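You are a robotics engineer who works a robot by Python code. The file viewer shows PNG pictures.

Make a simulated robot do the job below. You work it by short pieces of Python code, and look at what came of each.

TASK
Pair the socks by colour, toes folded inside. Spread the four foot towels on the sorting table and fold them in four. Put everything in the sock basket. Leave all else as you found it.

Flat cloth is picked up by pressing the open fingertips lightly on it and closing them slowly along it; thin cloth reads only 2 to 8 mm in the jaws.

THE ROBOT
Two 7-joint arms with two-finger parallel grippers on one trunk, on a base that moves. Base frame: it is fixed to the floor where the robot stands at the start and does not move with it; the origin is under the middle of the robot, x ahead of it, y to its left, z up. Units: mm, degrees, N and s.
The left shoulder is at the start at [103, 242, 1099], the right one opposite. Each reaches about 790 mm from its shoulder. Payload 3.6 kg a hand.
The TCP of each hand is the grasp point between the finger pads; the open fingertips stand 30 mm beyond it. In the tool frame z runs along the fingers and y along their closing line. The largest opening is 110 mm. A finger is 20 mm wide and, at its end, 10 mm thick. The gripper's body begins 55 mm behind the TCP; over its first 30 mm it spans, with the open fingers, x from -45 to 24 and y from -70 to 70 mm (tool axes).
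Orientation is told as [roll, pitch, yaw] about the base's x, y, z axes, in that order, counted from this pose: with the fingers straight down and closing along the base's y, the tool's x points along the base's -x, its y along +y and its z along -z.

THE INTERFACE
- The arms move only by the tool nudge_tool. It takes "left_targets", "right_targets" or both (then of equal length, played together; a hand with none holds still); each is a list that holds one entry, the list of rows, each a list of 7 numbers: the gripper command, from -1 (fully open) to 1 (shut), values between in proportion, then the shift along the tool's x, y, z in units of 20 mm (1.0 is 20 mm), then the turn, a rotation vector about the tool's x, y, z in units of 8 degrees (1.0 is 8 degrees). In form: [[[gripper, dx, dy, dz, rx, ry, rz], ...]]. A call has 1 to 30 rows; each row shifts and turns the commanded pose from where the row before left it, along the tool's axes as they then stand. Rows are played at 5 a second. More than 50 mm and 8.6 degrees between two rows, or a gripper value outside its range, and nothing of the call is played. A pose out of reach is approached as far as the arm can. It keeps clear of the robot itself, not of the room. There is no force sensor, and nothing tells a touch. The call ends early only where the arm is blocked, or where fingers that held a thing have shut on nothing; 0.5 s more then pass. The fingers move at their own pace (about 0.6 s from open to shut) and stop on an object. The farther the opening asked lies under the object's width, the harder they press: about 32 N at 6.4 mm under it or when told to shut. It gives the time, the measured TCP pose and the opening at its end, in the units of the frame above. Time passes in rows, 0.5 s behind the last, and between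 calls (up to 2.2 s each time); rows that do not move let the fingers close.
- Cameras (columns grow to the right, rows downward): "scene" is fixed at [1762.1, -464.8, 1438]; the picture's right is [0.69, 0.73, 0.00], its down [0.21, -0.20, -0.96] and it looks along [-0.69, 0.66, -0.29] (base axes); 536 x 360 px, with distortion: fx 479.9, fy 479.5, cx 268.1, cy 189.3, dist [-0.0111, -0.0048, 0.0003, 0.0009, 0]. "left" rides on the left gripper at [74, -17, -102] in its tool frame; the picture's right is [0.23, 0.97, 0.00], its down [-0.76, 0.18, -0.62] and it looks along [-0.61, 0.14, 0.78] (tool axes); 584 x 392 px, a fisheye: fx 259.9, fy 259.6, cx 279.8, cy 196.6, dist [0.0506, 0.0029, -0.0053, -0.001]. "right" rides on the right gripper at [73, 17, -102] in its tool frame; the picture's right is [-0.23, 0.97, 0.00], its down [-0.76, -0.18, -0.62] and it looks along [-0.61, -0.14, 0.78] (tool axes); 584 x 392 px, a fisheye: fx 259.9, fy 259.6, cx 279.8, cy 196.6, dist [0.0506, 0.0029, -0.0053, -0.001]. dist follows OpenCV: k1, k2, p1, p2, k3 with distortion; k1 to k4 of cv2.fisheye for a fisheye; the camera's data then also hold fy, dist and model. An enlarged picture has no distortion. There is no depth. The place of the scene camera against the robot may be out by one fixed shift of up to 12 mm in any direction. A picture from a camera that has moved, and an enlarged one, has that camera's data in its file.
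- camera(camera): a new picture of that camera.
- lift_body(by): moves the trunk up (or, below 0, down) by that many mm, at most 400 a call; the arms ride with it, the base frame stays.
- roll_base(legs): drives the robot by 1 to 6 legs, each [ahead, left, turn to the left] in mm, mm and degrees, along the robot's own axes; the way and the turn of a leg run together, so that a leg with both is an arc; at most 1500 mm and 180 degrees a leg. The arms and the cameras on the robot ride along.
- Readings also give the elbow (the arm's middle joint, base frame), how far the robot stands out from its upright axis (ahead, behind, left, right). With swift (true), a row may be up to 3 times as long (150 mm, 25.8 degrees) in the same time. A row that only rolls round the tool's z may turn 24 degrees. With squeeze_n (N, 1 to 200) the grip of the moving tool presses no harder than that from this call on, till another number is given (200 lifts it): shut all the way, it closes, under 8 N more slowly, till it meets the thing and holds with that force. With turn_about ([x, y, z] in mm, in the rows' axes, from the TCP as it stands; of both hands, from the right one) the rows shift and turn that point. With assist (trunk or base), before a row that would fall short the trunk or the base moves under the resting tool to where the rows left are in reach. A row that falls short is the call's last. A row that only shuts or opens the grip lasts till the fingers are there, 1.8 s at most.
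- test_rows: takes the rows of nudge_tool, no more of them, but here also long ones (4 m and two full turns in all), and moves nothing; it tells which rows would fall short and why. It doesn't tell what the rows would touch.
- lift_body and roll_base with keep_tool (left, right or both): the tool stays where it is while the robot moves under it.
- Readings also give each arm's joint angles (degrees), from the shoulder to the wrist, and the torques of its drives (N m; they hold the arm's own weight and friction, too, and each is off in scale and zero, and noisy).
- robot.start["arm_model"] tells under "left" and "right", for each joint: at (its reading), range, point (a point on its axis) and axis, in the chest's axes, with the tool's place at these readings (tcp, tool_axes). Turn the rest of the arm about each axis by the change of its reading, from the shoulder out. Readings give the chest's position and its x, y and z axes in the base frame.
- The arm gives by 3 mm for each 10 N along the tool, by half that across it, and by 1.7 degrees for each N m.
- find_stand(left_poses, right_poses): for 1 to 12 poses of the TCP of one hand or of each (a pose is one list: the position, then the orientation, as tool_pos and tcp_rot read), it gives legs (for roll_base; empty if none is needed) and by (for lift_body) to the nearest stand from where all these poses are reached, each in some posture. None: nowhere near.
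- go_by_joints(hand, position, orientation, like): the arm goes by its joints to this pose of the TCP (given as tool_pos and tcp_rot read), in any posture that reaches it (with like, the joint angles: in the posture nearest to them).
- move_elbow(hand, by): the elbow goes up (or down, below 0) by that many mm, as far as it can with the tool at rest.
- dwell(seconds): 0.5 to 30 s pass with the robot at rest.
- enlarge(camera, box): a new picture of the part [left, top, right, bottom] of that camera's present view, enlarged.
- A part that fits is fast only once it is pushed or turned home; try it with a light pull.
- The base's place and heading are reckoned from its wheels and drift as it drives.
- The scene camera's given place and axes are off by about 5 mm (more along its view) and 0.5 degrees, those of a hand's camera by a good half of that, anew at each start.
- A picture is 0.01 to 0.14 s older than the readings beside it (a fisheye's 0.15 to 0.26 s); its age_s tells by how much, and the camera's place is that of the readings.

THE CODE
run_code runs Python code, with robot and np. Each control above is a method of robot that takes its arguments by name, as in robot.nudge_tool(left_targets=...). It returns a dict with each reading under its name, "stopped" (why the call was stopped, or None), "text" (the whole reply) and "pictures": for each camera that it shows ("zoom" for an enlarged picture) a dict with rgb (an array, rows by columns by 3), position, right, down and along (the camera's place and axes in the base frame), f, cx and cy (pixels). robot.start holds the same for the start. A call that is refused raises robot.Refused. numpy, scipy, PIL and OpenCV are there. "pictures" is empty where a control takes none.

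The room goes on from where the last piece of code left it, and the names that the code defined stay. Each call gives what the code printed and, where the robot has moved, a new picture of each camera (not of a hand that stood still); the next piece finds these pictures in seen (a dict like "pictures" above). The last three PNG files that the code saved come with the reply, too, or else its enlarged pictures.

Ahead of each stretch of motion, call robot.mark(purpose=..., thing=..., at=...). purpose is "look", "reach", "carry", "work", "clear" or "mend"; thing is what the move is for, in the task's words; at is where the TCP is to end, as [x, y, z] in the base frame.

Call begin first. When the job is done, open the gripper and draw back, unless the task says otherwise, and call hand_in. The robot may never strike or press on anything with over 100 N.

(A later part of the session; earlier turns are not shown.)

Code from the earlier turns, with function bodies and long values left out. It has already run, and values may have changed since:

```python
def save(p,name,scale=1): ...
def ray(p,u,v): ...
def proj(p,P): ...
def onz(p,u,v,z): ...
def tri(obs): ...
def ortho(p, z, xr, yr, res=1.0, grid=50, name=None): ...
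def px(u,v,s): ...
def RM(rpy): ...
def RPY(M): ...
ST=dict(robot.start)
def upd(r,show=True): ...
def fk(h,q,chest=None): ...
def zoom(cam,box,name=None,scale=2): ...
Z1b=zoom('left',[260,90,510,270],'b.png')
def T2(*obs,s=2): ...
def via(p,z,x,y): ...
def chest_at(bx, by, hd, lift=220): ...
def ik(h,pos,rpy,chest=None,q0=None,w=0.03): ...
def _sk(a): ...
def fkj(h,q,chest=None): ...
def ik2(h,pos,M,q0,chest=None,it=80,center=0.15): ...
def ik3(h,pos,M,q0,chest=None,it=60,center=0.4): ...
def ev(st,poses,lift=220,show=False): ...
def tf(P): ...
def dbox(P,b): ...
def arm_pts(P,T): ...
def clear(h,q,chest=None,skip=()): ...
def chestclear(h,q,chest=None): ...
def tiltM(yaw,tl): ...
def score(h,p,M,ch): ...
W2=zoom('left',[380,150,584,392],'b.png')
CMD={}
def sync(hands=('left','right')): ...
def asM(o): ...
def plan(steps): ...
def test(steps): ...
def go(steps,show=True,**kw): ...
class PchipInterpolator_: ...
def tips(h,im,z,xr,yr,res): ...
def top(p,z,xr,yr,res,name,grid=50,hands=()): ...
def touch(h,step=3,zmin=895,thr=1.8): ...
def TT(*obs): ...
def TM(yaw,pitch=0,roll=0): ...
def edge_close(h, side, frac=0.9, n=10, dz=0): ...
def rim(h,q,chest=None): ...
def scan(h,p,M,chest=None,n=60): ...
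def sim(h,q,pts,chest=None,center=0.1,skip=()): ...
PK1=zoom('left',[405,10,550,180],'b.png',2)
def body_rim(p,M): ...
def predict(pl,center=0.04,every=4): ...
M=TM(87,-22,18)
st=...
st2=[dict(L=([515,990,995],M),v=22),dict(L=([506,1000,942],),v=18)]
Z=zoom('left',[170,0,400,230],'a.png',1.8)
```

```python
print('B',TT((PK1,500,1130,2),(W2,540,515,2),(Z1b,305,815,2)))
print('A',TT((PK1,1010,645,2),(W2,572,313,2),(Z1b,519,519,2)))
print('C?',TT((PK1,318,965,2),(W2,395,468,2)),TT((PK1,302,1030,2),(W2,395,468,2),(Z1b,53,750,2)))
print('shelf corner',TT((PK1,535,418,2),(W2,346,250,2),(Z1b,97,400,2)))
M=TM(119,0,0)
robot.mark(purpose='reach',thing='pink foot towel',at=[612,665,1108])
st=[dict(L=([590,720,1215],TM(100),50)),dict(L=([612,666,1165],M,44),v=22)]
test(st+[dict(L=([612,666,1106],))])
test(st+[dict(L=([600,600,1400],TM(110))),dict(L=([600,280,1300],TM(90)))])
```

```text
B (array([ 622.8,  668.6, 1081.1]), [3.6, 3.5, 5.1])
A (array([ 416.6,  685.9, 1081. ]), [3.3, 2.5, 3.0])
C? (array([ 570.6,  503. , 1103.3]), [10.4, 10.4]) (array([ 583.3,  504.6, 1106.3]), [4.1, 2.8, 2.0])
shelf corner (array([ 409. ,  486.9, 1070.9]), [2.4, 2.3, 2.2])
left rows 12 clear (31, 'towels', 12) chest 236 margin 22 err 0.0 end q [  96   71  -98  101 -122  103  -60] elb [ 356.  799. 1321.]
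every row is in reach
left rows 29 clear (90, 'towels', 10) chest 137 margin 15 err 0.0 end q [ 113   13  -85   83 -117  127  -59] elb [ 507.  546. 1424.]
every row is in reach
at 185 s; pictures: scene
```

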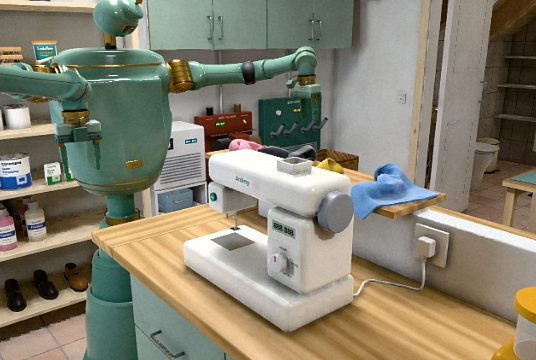

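```python
r=go(st)
W=zoom('left',[100,0,480,230],'a.png',1.8)
top(W,1076,(480,760),(500,760),0.3,'b.png',20,('left',));
```

```text
t 188.0 stopped: None
  left [611.7, 666.3, 1165.7] [-0.1, 0.0, 119.1] w 44.2 elb [353.9, 799.2, 1346.1] q [108, 71, -102, 101, -121, 112, -64]
  right [500.1, 20.3, 1130.5] [-0.2, 0.2, -10.2] w 70.2 elb [352.0, -223.0, 1368.0] q [112, 58, -111, 128, -114, 96, -134]
  off left [-0.3  0.3  0.7] ang 0.1 tq [8.26, -1.7, 6.0, -0.6, 0.04, -0.14, -0.07] clear (90.97709838943842, 'towels')
at 188 s; pictures: scene, left, a.png, b.png
```

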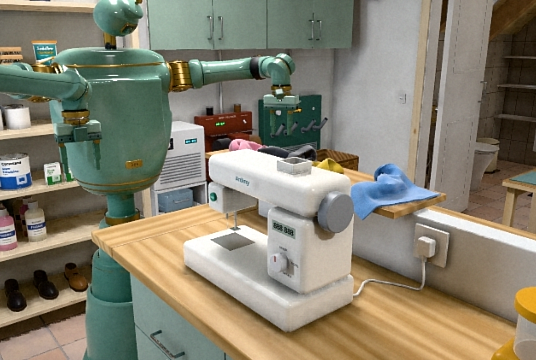

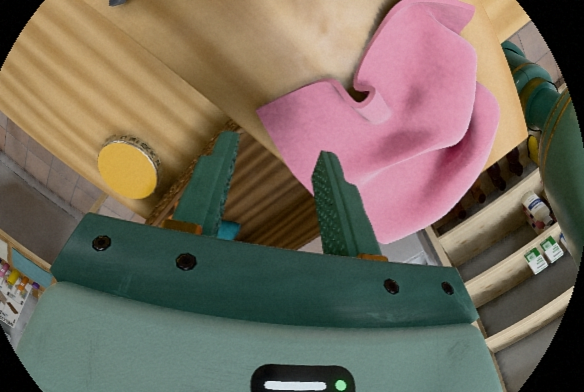

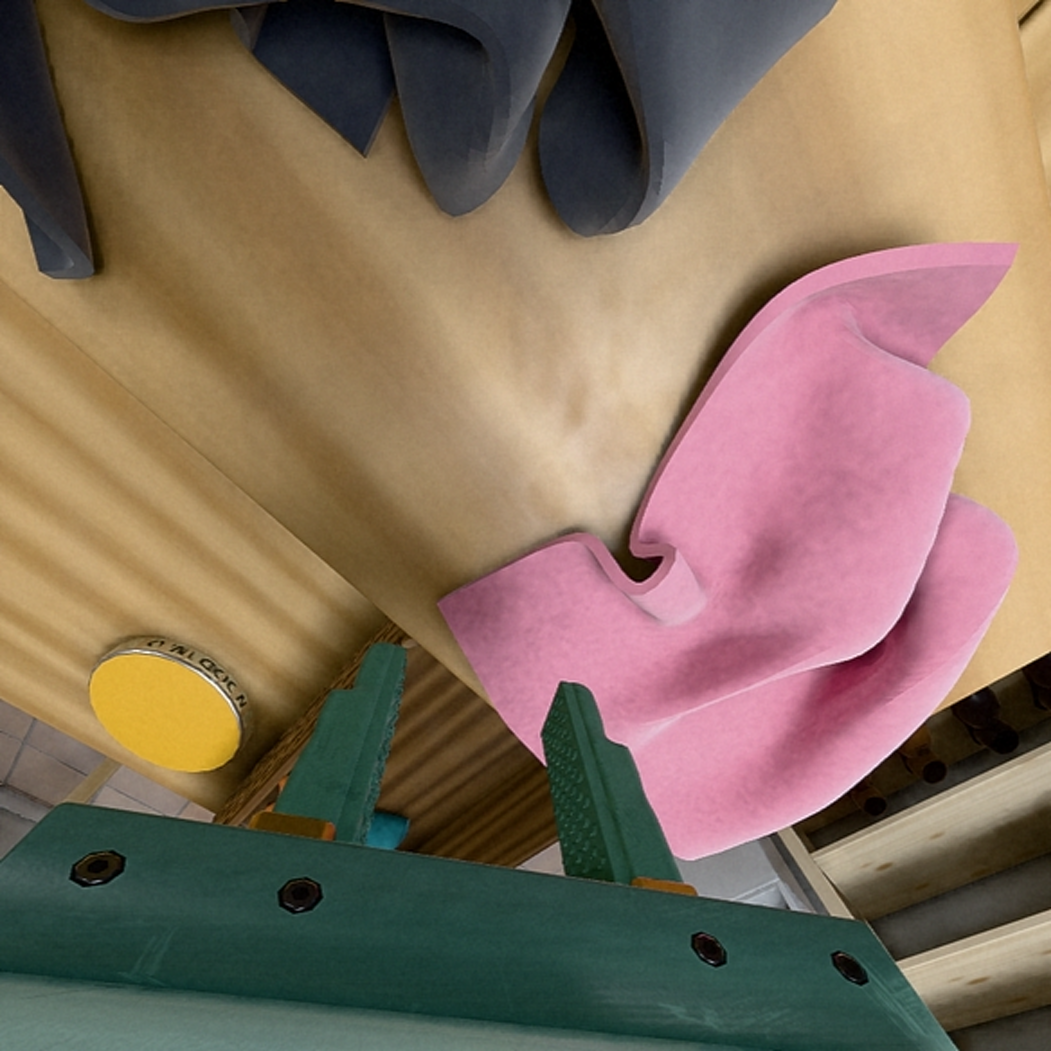

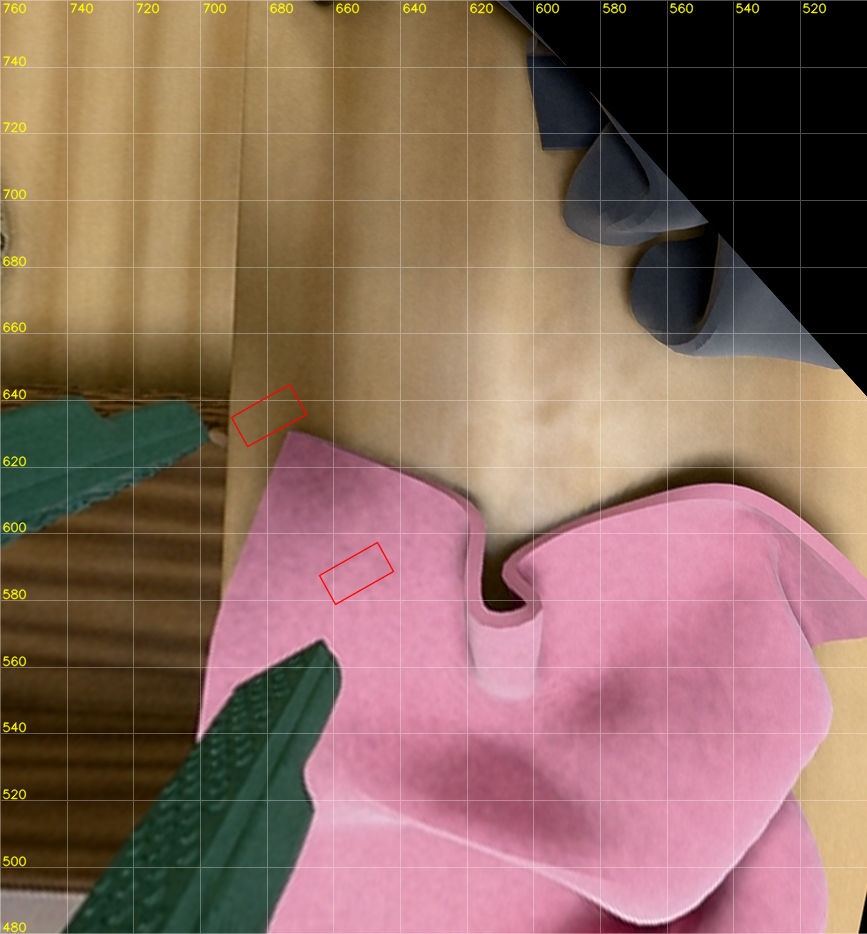

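```python
r=go([dict(L=([618,667,1125],TM(117,0,3),44),v=20),dict(L=([618,667,1108],),v=10)],show=False)
touch('left',2.5,1094,thr=1.5)
r=go([dict(L=edge_close('left',-1,0.8,dz=0),n=8)])
Z=zoom('left',[190,70,400,240],'a.png',1.6)
```

```text
1105.5 [618.1, 667.4, 1106.5] 1.0 [8.52, -1.53, 5.93, -0.49] None
1103.0 [618.5, 667.8, 1104.1] 1.1 [8.64, -1.08, 5.9, -0.37] None
1100.5 [617.9, 667.6, 1101.5] 1.0 [8.21, -1.25, 5.89, -0.8] None
1098.0 [618.0, 667.6, 1099.3] 1.3 [8.2, -1.65, 5.59, -0.61] None
1095.5 [618.2, 667.5, 1098.6] 3.1 [7.35, -1.41, 4.62, -0.63] None
t 194.4 stopped: None
  left [603.1, 659.4, 1099.3] [2.6, 0.1, 117.2] w 2.8 elb [355.9, 799.1, 1325.0] q [98, 71, -102, 102, -119, 101, -61]
  right [499.8, 20.2, 1130.6] [-0.2, 0.2, -10.2] w 70.2 elb [352.0, -223.0, 1368.0] q [112, 58, -111, 128, -114, 96, -134]
  off left [0.8 0.4 3.8] ang 0.5 tq [5.66, -1.32, 3.57, 0.34, 0.32, 0.28, -0.04] clear (23.491123151472948, 'towels')
at 194 s; pictures: scene, left, a.png
```

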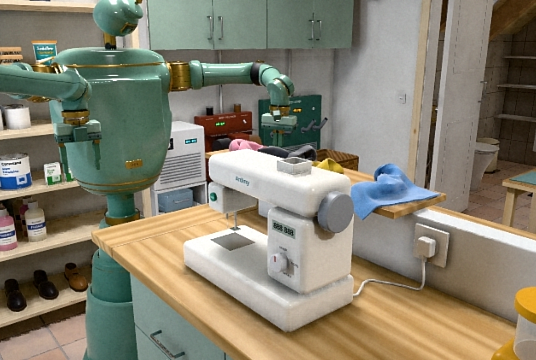

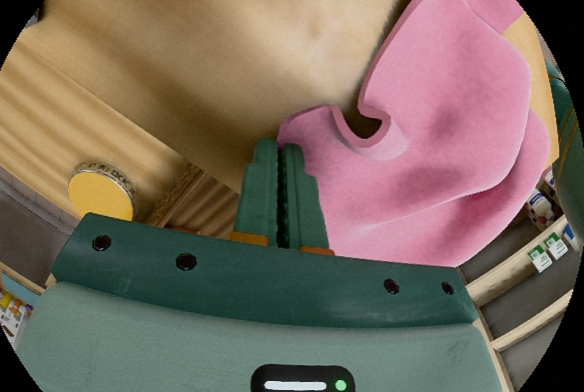

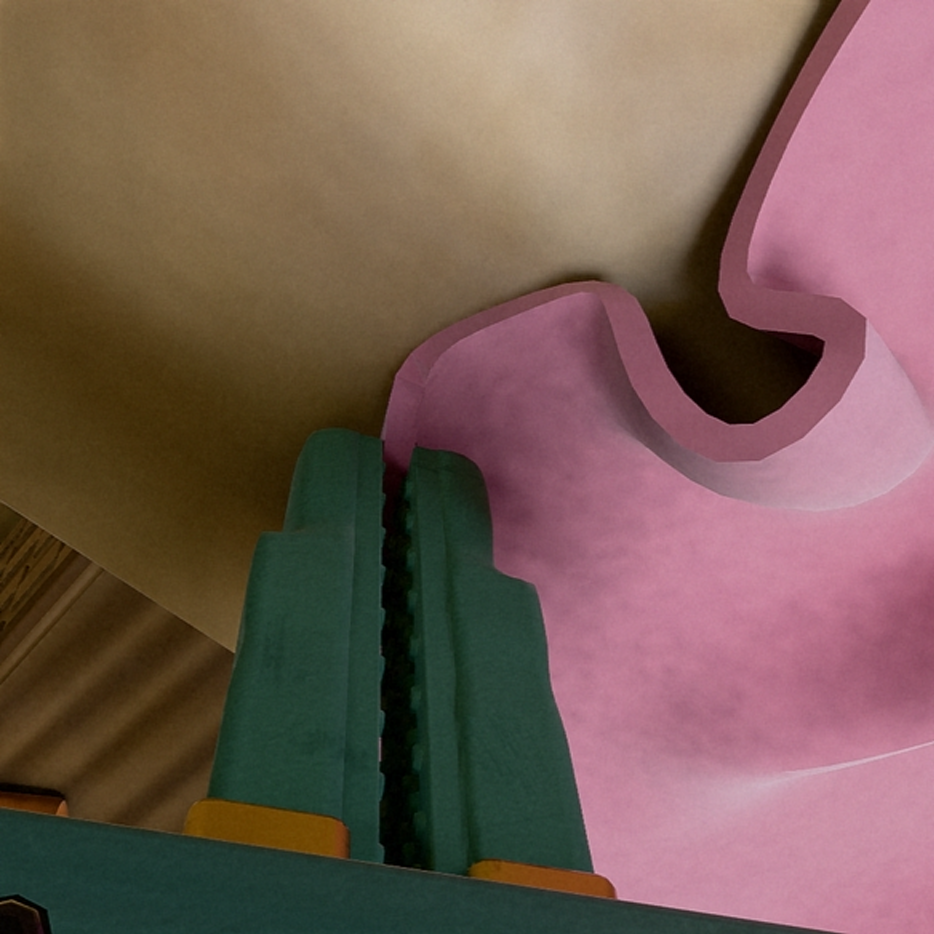

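```python
robot.mark(purpose='carry',thing='pink foot towel',at=[560,260,1260])
st=[dict(L=([585,635,1200],TM(115)),v=25),dict(L=([560,540,1340],TM(105)),v=30),dict(L=([560,380,1330],TM(95)),v=28),dict(L=([560,260,1260],TM(90,-10)),v=22)]
test(st)
r=go(st)
Zs=zoom('scene',[120,80,260,250],'a.png',1.8)
Wl=zoom('left',[380,150,584,392],'b.png',1.6)
Wr=zoom('right',[480,120,584,380],'c.png',1.6)
```

```text
left rows 24 clear (18, 'towels', 0) chest 118 margin 26 err 0.0 end q [ 114    7  -92   88 -114  126  -50] elb [ 505.  511. 1432.]
every row is in reach
t 199.7 stopped: None
  left [560.2, 259.7, 1259.3] [-0.2, -10.2, 90.2] w 2.8 elb [504.1, 510.0, 1434.0] q [115, 6, -93, 88, -114, 125, -50]
  right [500.1, 20.3, 1130.5] [-0.2, 0.2, -10.2] w 70.2 elb [352.0, -223.0, 1368.0] q [112, 58, -111, 128, -114, 96, -134]
  off left [ 0.2 -0.3 -0.7] ang 0.3 tq [10.99, 1.38, 5.57, -1.77, -0.04, -0.06, -0.08] clear (200.13393370006247, 'towels')
at 201 s; pictures: scene, left, a.png, b.png, c.png
```

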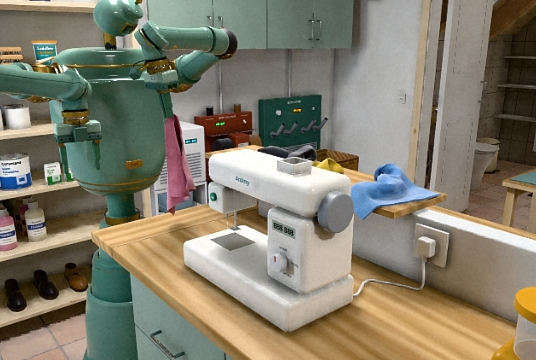

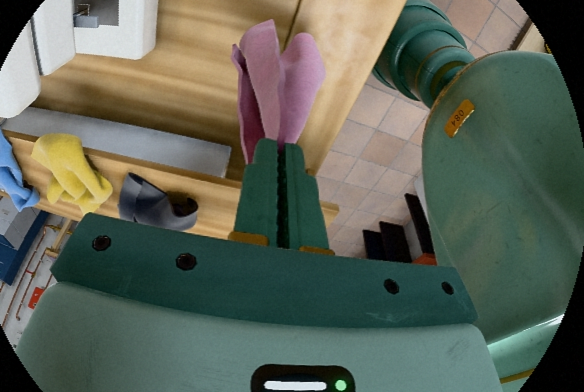

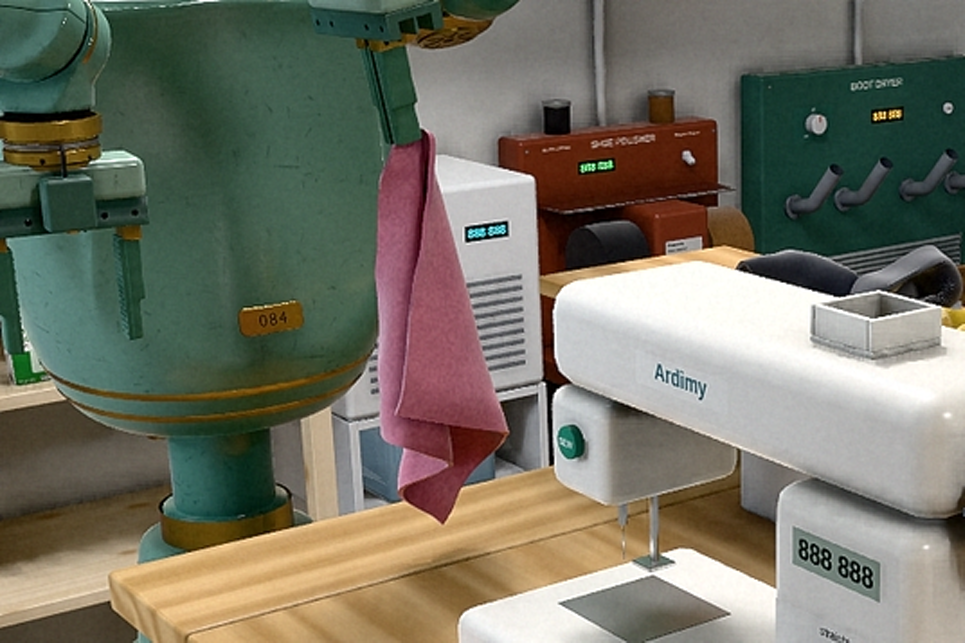

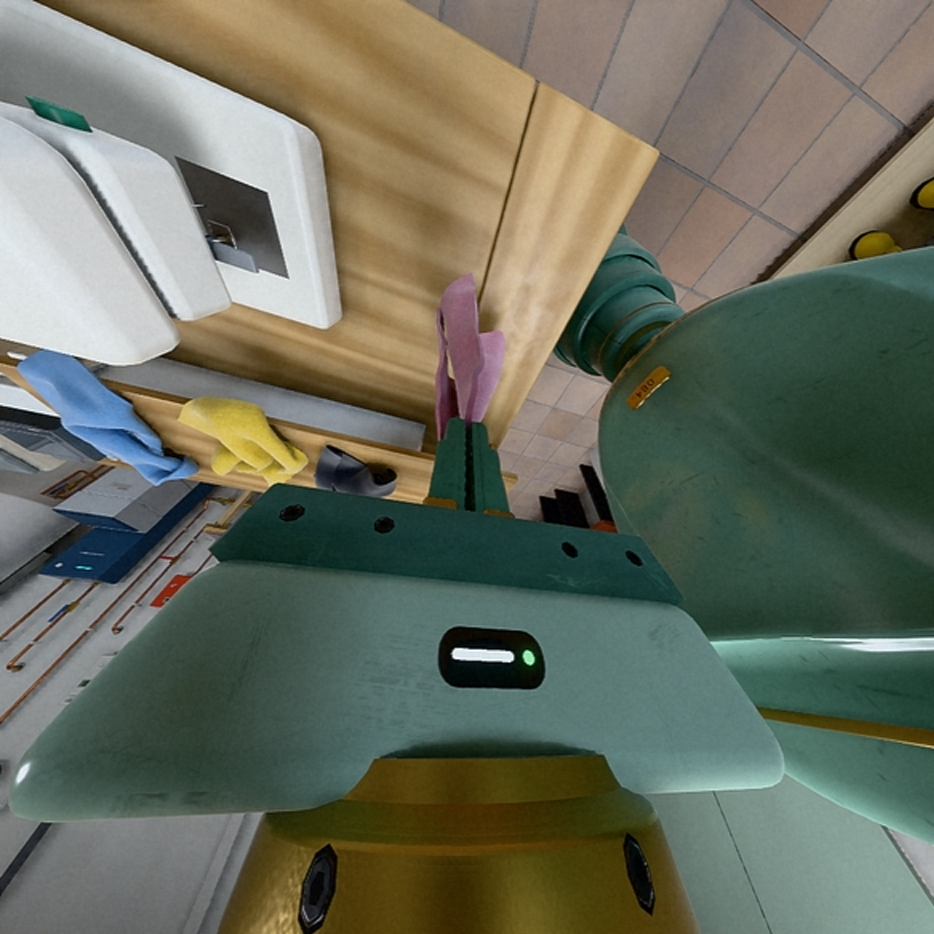

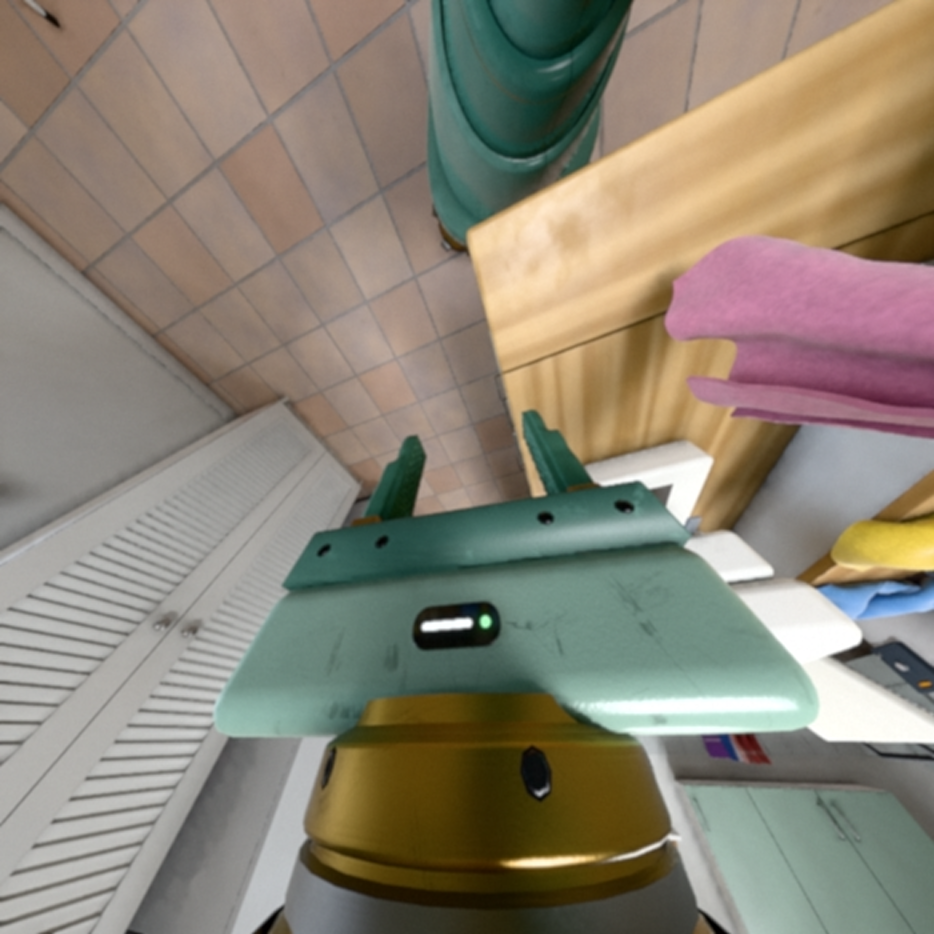

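```python
Zs=zoom('scene',[150,160,215,225],'a.png',2)
Zl=zoom('left',[215,5,340,150],'b.png',1.7)
Zr=zoom('right',[420,100,540,230],'c.png',1.7)
SH1=Wl
```

```text
at 204 s; pictures: a.png, b.png, c.png
```

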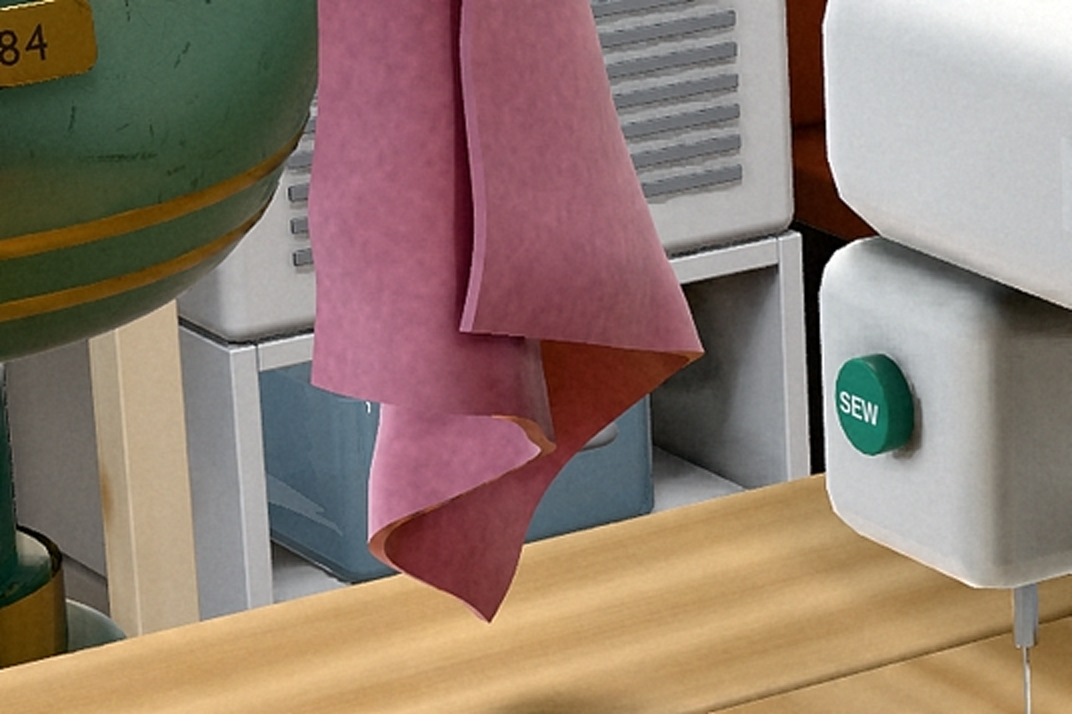

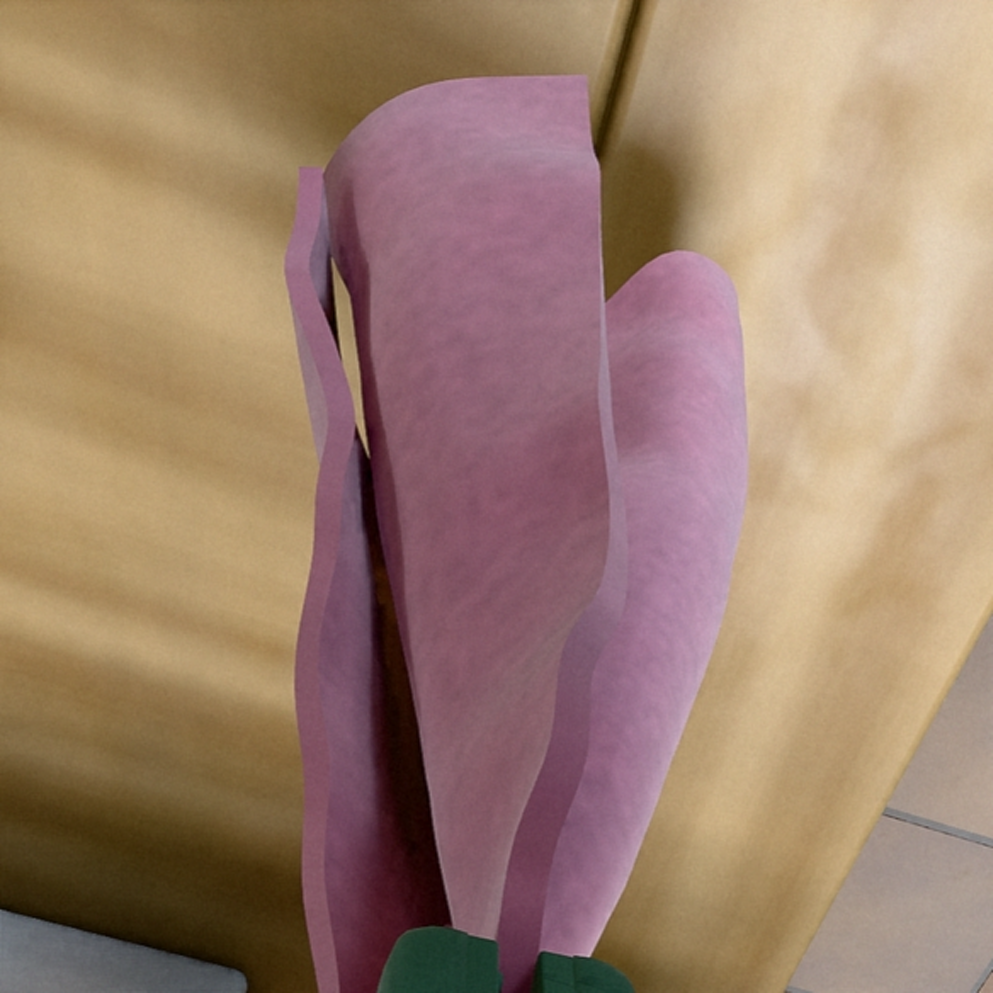

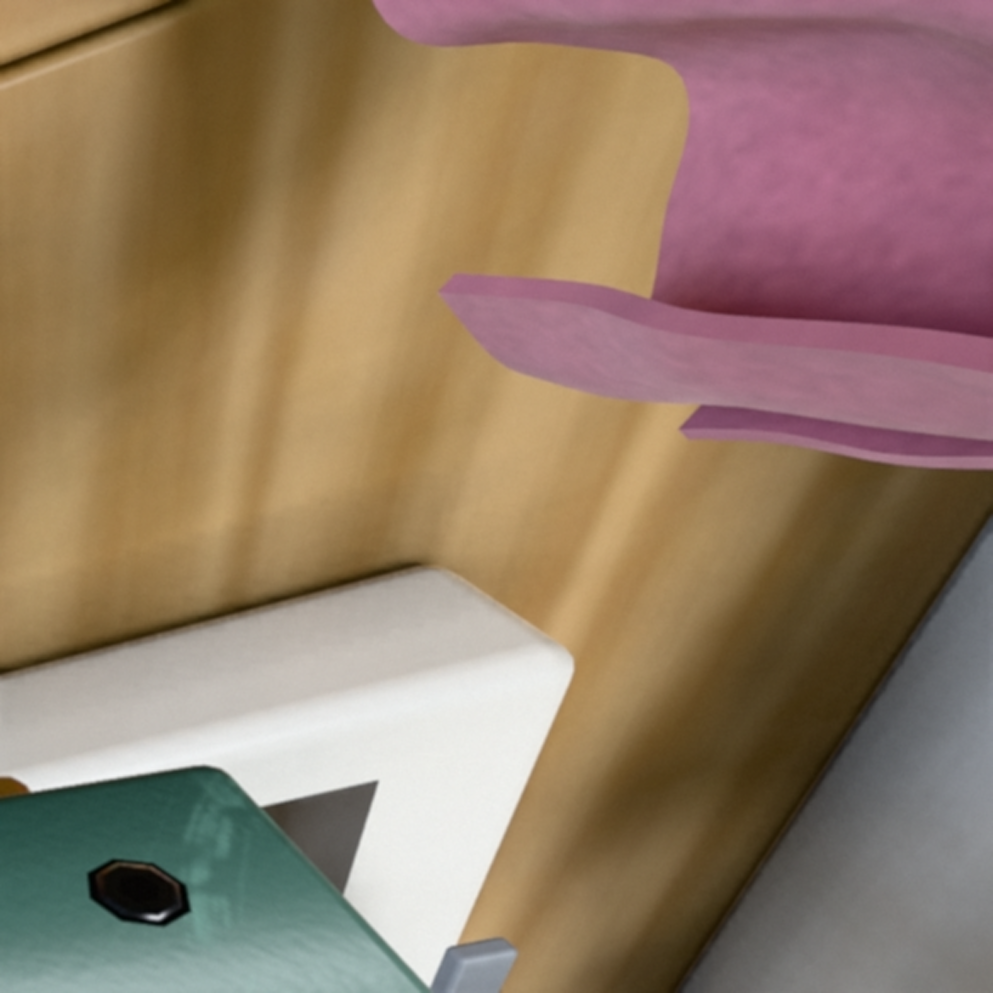

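```python
print('P',TT((Zs,311,383,2),(Zl,587,76,1.7),(Zr,447,283,1.7)),TT((Zl,587,76,1.7),(Zr,447,283,1.7)))
print('Q',TT((Zs,464,330,2),(Zl,310,168,1.7),(Zr,688,425,1.7)),TT((Zl,310,168,1.7),(Zr,688,425,1.7)))
def epi(pa,ua,va,sa,pb,sb,zs=None,ts=None):
    d=ray(pa,*px(ua,va,sa));return [( (pa['position']+d*t).round().tolist(),((proj(pb,pa['position']+d*t)+.5)*sb).round().tolist()) for t in ts]
print(epi(Zl,450,78,1.7,Zs,2,ts=[330,340,350,360]))
print(epi(Zl,680,252,1.7,Zs,2,ts=[380,395,410,425]))
print(epi(Zl,600,165,1.7,Zs,2,ts=[260,280,300,320]))
```

```text
P (array([ 574.3,  222.6, 1010.1]), [6.7, 8.8, 4.3]) (array([ 568.8,  214.2, 1024.2]), [2.1, 2.1])
Q (array([ 615.3,  248.2, 1029.5]), [4.6, 8.6, 6.8]) (array([ 608.7,  240.1, 1042.9]), [4.9, 4.9])
[([591.0, 222.0, 1021.0], [317.0, 356.0]), ([592.0, 224.0, 1011.0], [325.0, 391.0]), ([592.0, 226.0, 1001.0], [334.0, 425.0]), ([593.0, 227.0, 991.0], [342.0, 459.0])]
[([538.0, 247.0, 976.0], [301.0, 448.0]), ([536.0, 250.0, 962.0], [311.0, 494.0]), ([535.0, 253.0, 947.0], [321.0, 540.0]), ([533.0, 256.0, 932.0], [331.0, 585.0])]
[([565.0, 216.0, 1090.0], [223.0, 85.0]), ([564.0, 219.0, 1071.0], [238.0, 155.0]), ([563.0, 223.0, 1051.0], [253.0, 223.0]), ([562.0, 226.0, 1031.0], [268.0, 290.0])]
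at 204 s; pictures: none, as the robot has not moved
```

```python
Pc=np.array([571,218,1017.])
M=TM(-142,66,0);print(M.round(2))
tipt=Pc+np.array([14,10,16.])
pre=tipt-M[:,2]*(30+55)
print(pre)
robot.mark(purpose='reach',thing='second corner of the pink foot towel',at=(tipt-30*M[:,2]).round().tolist())
st=[dict(R=([490,80,1100],TM(-100,25),50),va=8.3),dict(R=(pre,M,36),va=8.3)]
test(st+[dict(R=(tipt-30*M[:,2],)),dict(R=([560,140,1150],TM(-90,20)))])
```

```text
[[ 0.32  0.62  0.72]
 [ 0.25 -0.79  0.56]
 [ 0.91  0.   -0.41]]
[ 523.80989021  180.19304674 1067.57261466]
right rows 31 clear (136, 'table', 21) chest 36 margin 0 err 16.9 end q [  74   41  -65  114 -124  108  -59] elb [ 416. -163. 1248.]
right hand would fall short: row 9, 10, 11, 12 (row 9: joint 5 at its end (1 is at the shoulder); short by 9.0 mm and 4.0 degrees; another posture of the arm reaches the last pose; with assist the robot looks for a place from which the rows are in reach)
at 205 s; pictures: scene
```

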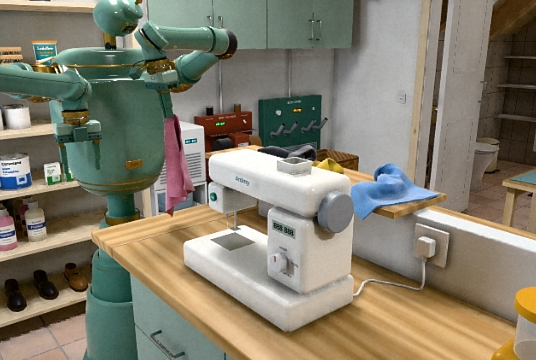

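```python
for yaw,pt in [(-130,55),(-125,65),(-120,55),(-110,60),(-135,45),(-100,65)]:
    M=TM(yaw,pt,0);pre=tipt-M[:,2]*85;print(yaw,pt)
    st=[dict(R=(pre,M,36),va=8.3)]
    test(st+[dict(R=(tipt-30*M[:,2],))])
```

```text
-130 55
right rows 18 clear (178, 'table', 18) chest 117 margin 0 err 0.0 end q [  56   46  -81  125 -164   47   25] elb [ 364. -179. 1178.]
every row is in reach
-125 65
right rows 18 clear (160, 'table', 18) chest 127 margin 8 err 0.0 end q [  44   48  -72  121 -156   29   16] elb [ 328. -186. 1151.]
every row is in reach
-120 55
right rows 17 clear (178, 'table', 17) chest 140 margin 16 err 0.0 end q [  63   48  -86  120 -142   35   11] elb [ 372. -187. 1204.]
every row is in reach
-110 60
right rows 16 clear (169, 'table', 16) chest 143 margin 16 err 0.0 end q [  72   49  -98  114 -103   17  -20] elb [ 383. -190. 1233.]
every row is in reach
-135 45
right rows 18 clear (194, 'table', 18) chest 113 margin 1 err 0.0 end q [  67   42  -88  125 -163   63   29] elb [ 401. -161. 1208.]
every row is in reach
-100 65
right rows 15 clear (160, 'table', 15) chest 143 margin 16 err 0.0 end q [ 66  48 -91 105 -59  27 -76] elb [ 379. -185. 1212.]
every row is in reach
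at 208 s; pictures: scene
```

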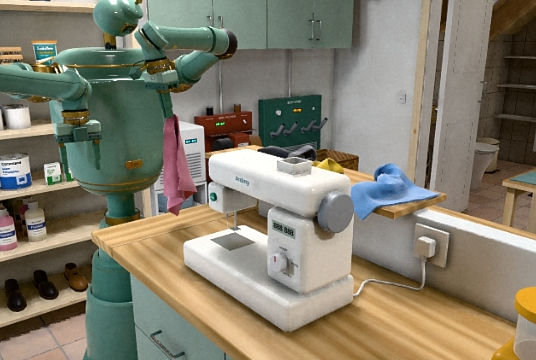

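```python
M=TM(-125,62,0);pre=tipt-M[:,2]*85
r=go([dict(R=(pre,M,40),va=8.3)])
Zs=zoom('scene',[130,150,215,225],'a.png',1.8)
Zl=zoom('left',[215,0,360,150],'b.png',1.7)
Zr=zoom('right',[170,30,410,240],'c.png',1.7)
```

```text
t 212.6 stopped: None
  left [560.2, 259.7, 1259.6] [-0.2, -10.2, 90.2] w 2.8 elb [504.1, 510.0, 1434.0] q [115, 6, -93, 88, -114, 125, -50]
  right [541.4, 166.2, 1073.0] [-0.5, 61.9, -125.2] w 40.2 elb [306.9, -223.0, 1194.0] q [48, 59, -74, 131, -151, 31, 17]
  off right [-0.6 -0.3  0.1] ang 0.4 tq [7.8, 4.04, 5.3, 3.65, -0.24, -0.91, 0.13] clear (191.89964282621258, 'table')
at 213 s; pictures: scene, right, a.png, b.png, c.png
```

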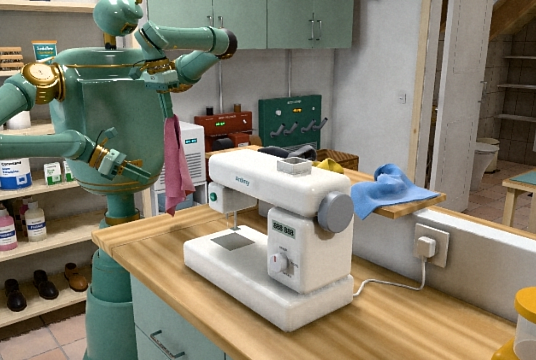

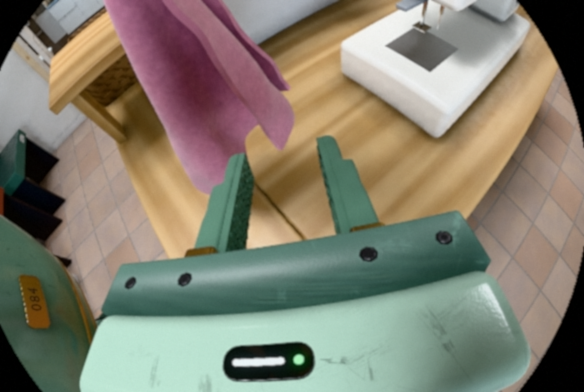

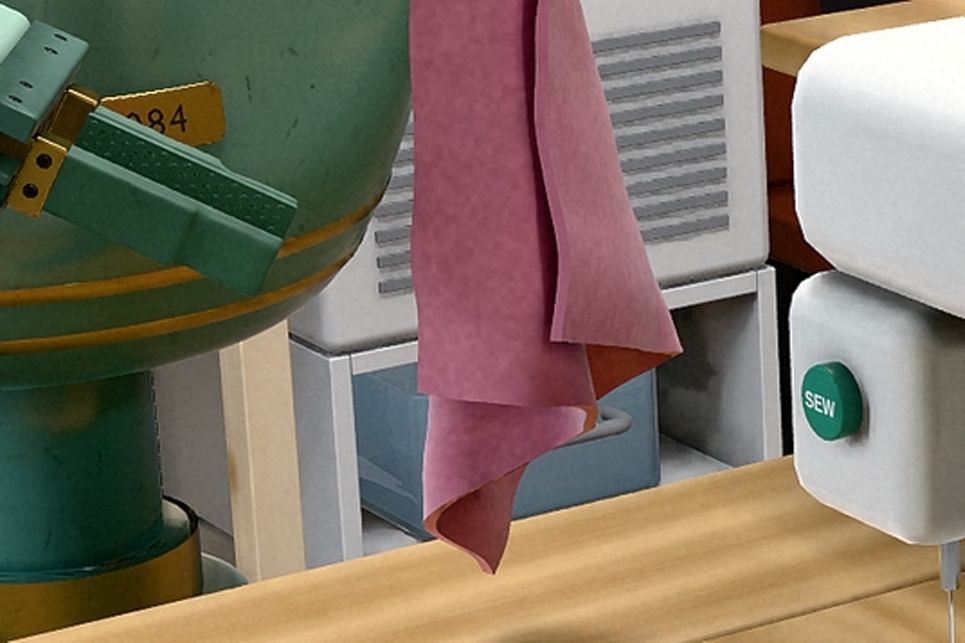

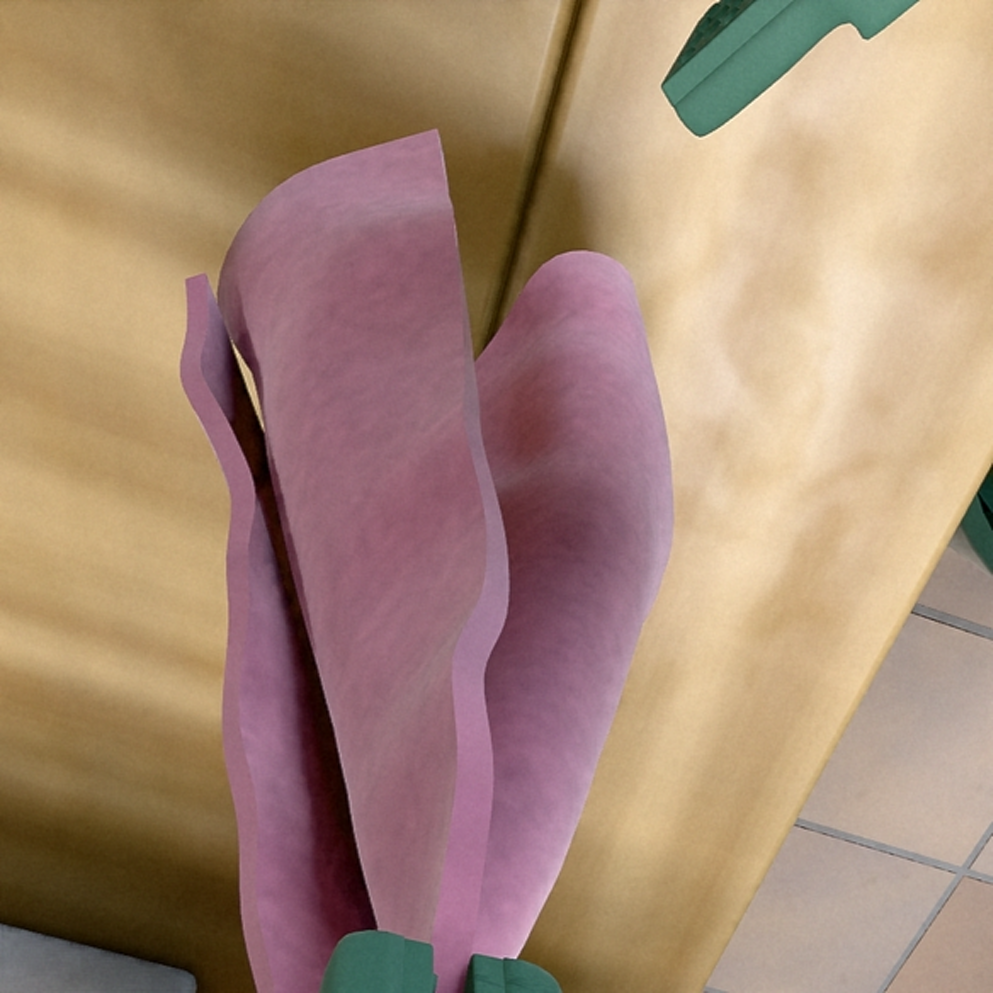

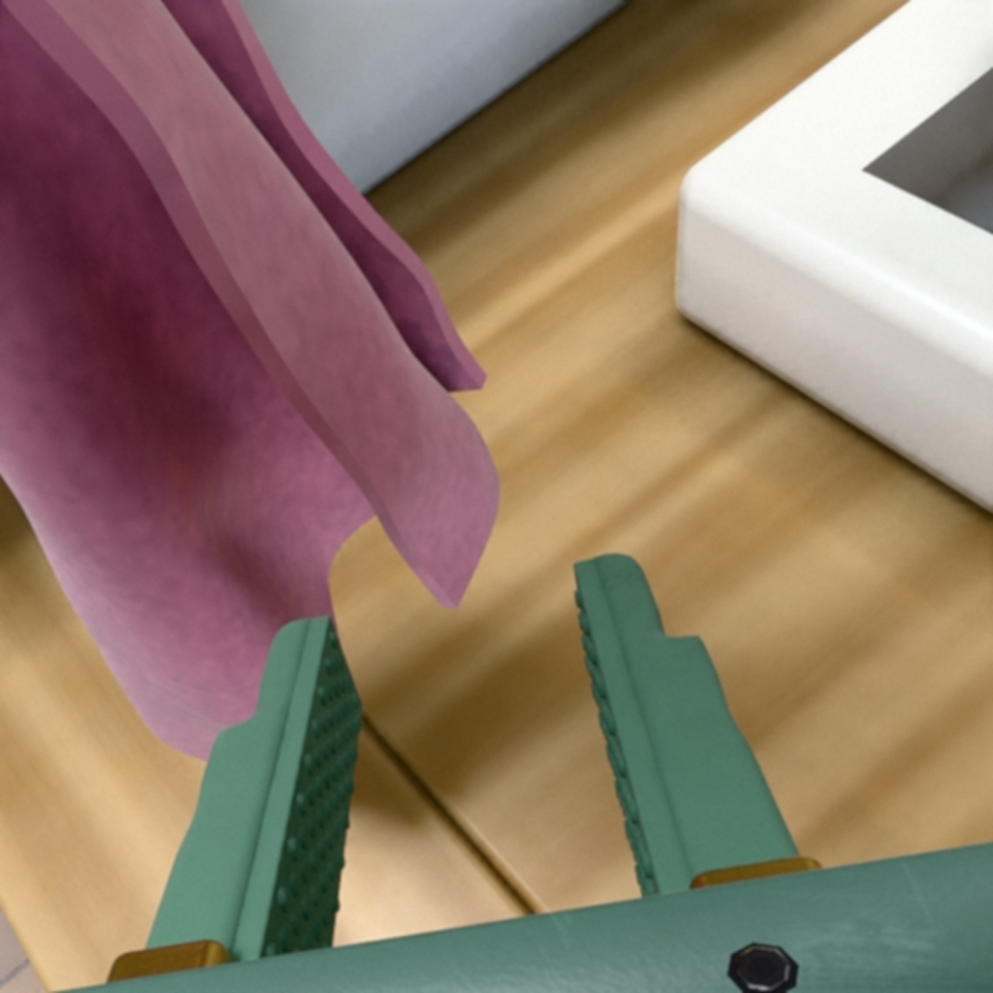

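```python
def toolpt(h,v): return np.array(ST[h+'_tool_pos'])+RM(ST[h+'_tcp_rot'])@np.array(v,float)
def P2(p,X,s): return ((proj(p,X)+.5)*s-.5).round()
for v in ([10,30,30],[-10,30,30],[10,20,30],[10,-20,30],[10,-30,30],[-10,-20,30]): print(v,'scene',P2(Zs,toolpt('right',v),1.8),'left',P2(Zl,toolpt('right',v),1.7),'right',P2(Zr,toolpt('right',v),1.7))
print('P',TT((Zl,437,130,1.7),(Zr,453,606,1.7)),TT((Zs,417,392,1.8),(Zr,453,606,1.7)))
```

```text
[10, 30, 30] scene [249. 251.] left [ 480. -207.] right [616. 538.]
[-10, 30, 30] scene [223. 304.] left [ 531. -272.] right [629. 643.]
[10, 20, 30] scene [251. 243.] left [ 524. -132.] right [554. 551.]
[10, -20, 30] scene [262. 211.] left [680. 130.] right [319. 602.]
[10, -30, 30] scene [265. 203.] left [715. 188.] right [263. 614.]
[-10, -20, 30] scene [238. 262.] left [719.  62.] right [353. 698.]
P (array([ 579.2,  224.5, 1002.4]), [3.6, 3.6]) (array([ 578.4,  232.5, 1001.6]), [4.9, 4.9])
at 213 s; pictures: none, as the robot has not moved
```

```python
Pc,e=TT((Zl,453,177,1.7),(Zr,439,593,1.7),(Zs,383,405,1.8));print(Pc,e)
Mr=CMD['right']['M'];print('in tool',((Pc-CMD['right']['p'])@Mr).round(1))
tipt=Pc+np.array([16,10,15.]);print(((tipt-CMD['right']['p'])@Mr).round(1))
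```

```text
[ 576.   228.6 1002.6] [1.5, 2.8, 3.6]
in tool [-29.   -7.7  95.1]
[ -7.6  -0.3 103.4]
at 213 s; pictures: none, as the robot has not moved
```

```python
r=go([dict(R=(tipt-Mr[:,2]*55,None,34),v=18),dict(R=(tipt-Mr[:,2]*30,),v=10)],show=False)
Zr=zoom('right',[170,30,410,240],'c.png',1.5)
r=go([dict(R=(None,None,0),n=4)])
Zs=zoom('scene',[130,150,215,225],'a.png',1.8)
Zr=zoom('right',[170,30,410,240],'b.png',1.5)
```

```text
t 216.3 stopped: None
  left [560.3, 259.6, 1259.5] [-0.2, -10.2, 90.2] w 2.8 elb [504.1, 510.0, 1434.0] q [115, 6, -93, 88, -114, 125, -50]
  right [576.5, 217.2, 1032.4] [-0.4, 62.0, -125.0] w 3.0 elb [342.0, -174.0, 1147.1] q [46, 45, -74, 119, -155, 33, 14]
  off right [-0.3  0.3  0.7] ang 0.4 tq [9.81, 2.98, 5.01, 3.9, -0.19, -1.03, 0.05] clear (150.96141772558803, 'table')
at 217 s; pictures: scene, right, c.png, a.png, b.png
```

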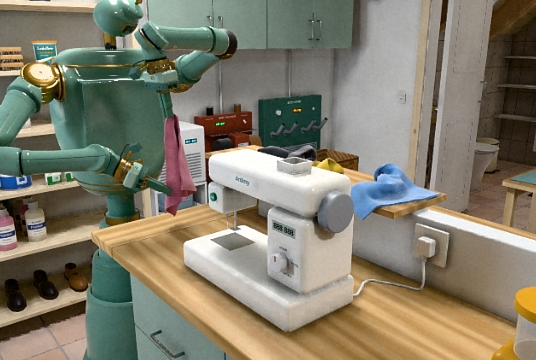

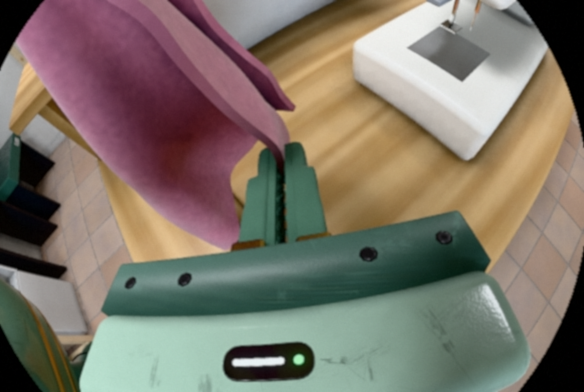

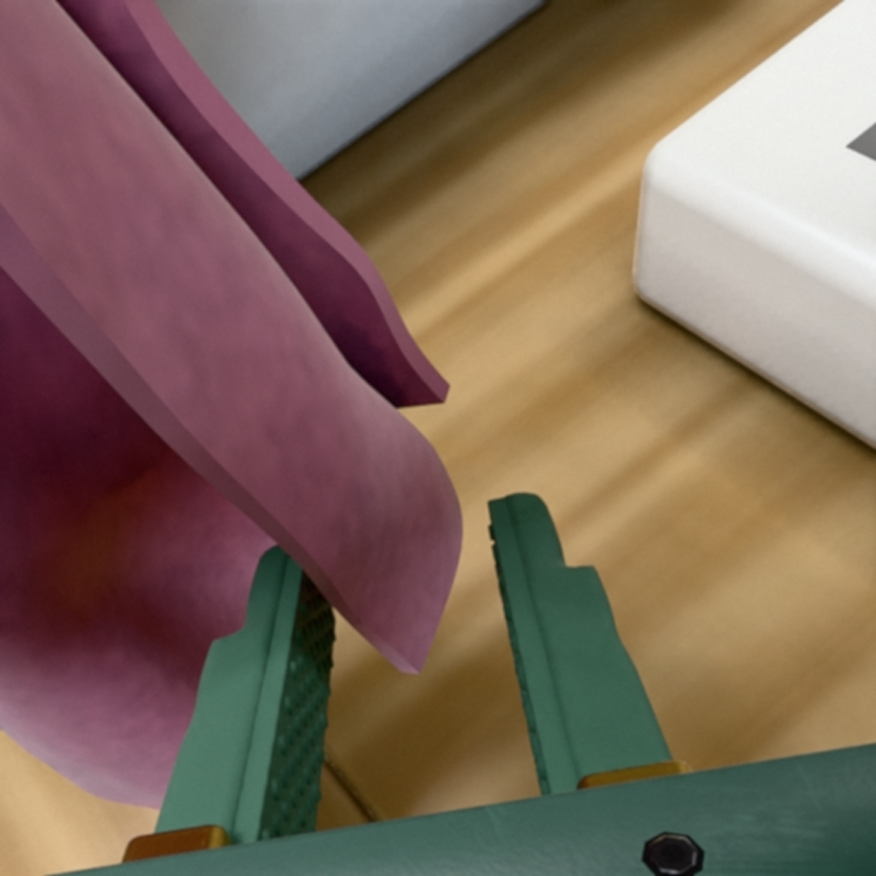

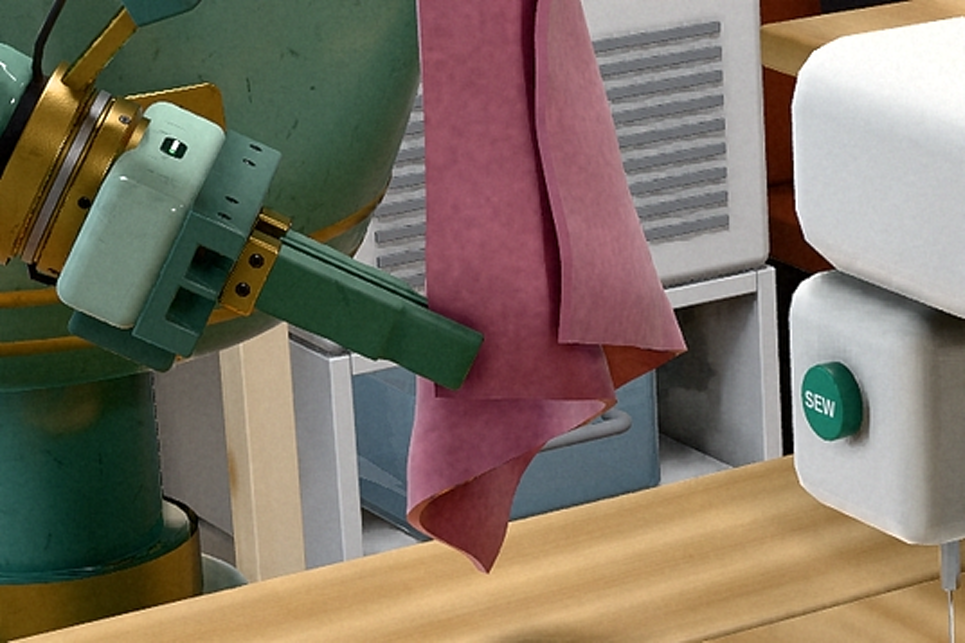

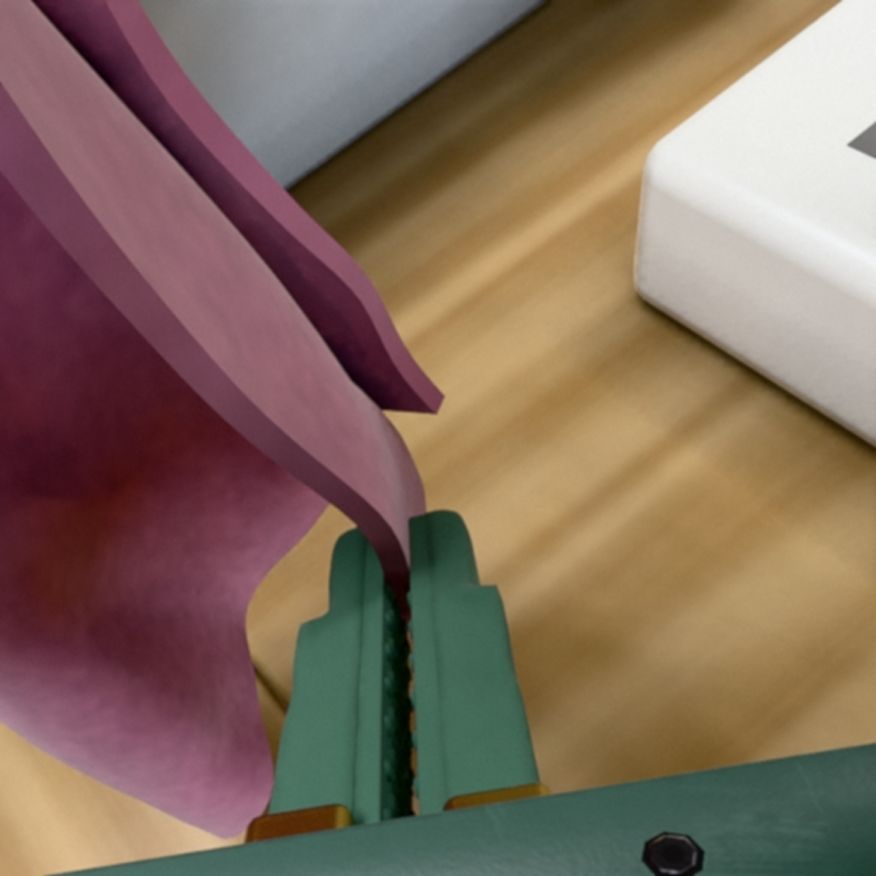

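```python
def tip(h): return CMD[h]['p']+CMD[h]['M'][:,2]*30
def at(t,M,w=None): return (np.array(t,float)-M[:,2]*30,M,w)
def tipdist(pl): return np.linalg.norm((pl['left']['P']+pl['left']['M'][:,:,2]*30)-(pl['right']['P']+pl['right']['M'][:,:,2]*30),axis=1).round()
def handgap(pl):
    G=np.array([[x,y,z] for x in(-24,24) for y in (-70,0,70) for z in (-55,-112)]+[[x,y,z] for x in(58,95) for y in(-36,0,36) for z in(-88,-128)]+[[x,y,z] for x,y in((45,0),(-45,0),(0,45),(0,-45)) for z in(-140,-190,-230)],float)
    return min(np.linalg.norm((pl['left']['P'][i]+G@pl['left']['M'][i].T)[:,None]-(pl['right']['P'][i]+G@pl['right']['M'][i].T)[None],axis=2).min() for i in range(len(pl['left']['P']))).round()
print(tip('left'),tip('right'),np.linalg.norm(tip('left')-tip('right')))
robot.mark(purpose='work',thing='pink foot towel',at=[490,345,1180])
st=[dict(L=at([535,315,1200],TM(89,2)),R=at([555,190,1040],TM(-112,48)),v=20),
    dict(L=at([510,342,1168],TM(88,12)),R=at([512,148,1105],TM(-100,34)),v=20),
    dict(L=at([496,350,1150],TM(87,16)),R=at([484,137,1150],TM(-93,22)),v=16)]
pl=plan(st);print(tipdist(pl),handgap(pl));test(st)
```

```text
[ 560.          265.20944533 1230.45576741] [ 592.   238.6 1017.6] 216.8862381533574
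[217. 211. 206. 204. 204. 203. 202. 202. 203. 204. 205. 207. 210. 213.] 111.0
left rows 13 clear (126, 'towels', 13) chest 97 margin 15 err 0.0 end q [  91   43  -79  129 -115   99  -33] elb [ 472.  695. 1315.]
right rows 13 clear (150, 'table', 0) chest 117 margin 8 err 0.0 end q [  99   55  -89  132 -102   84  -38] elb [ 372. -214. 1340.]
every row is in reach
at 217 s; pictures: scene
```

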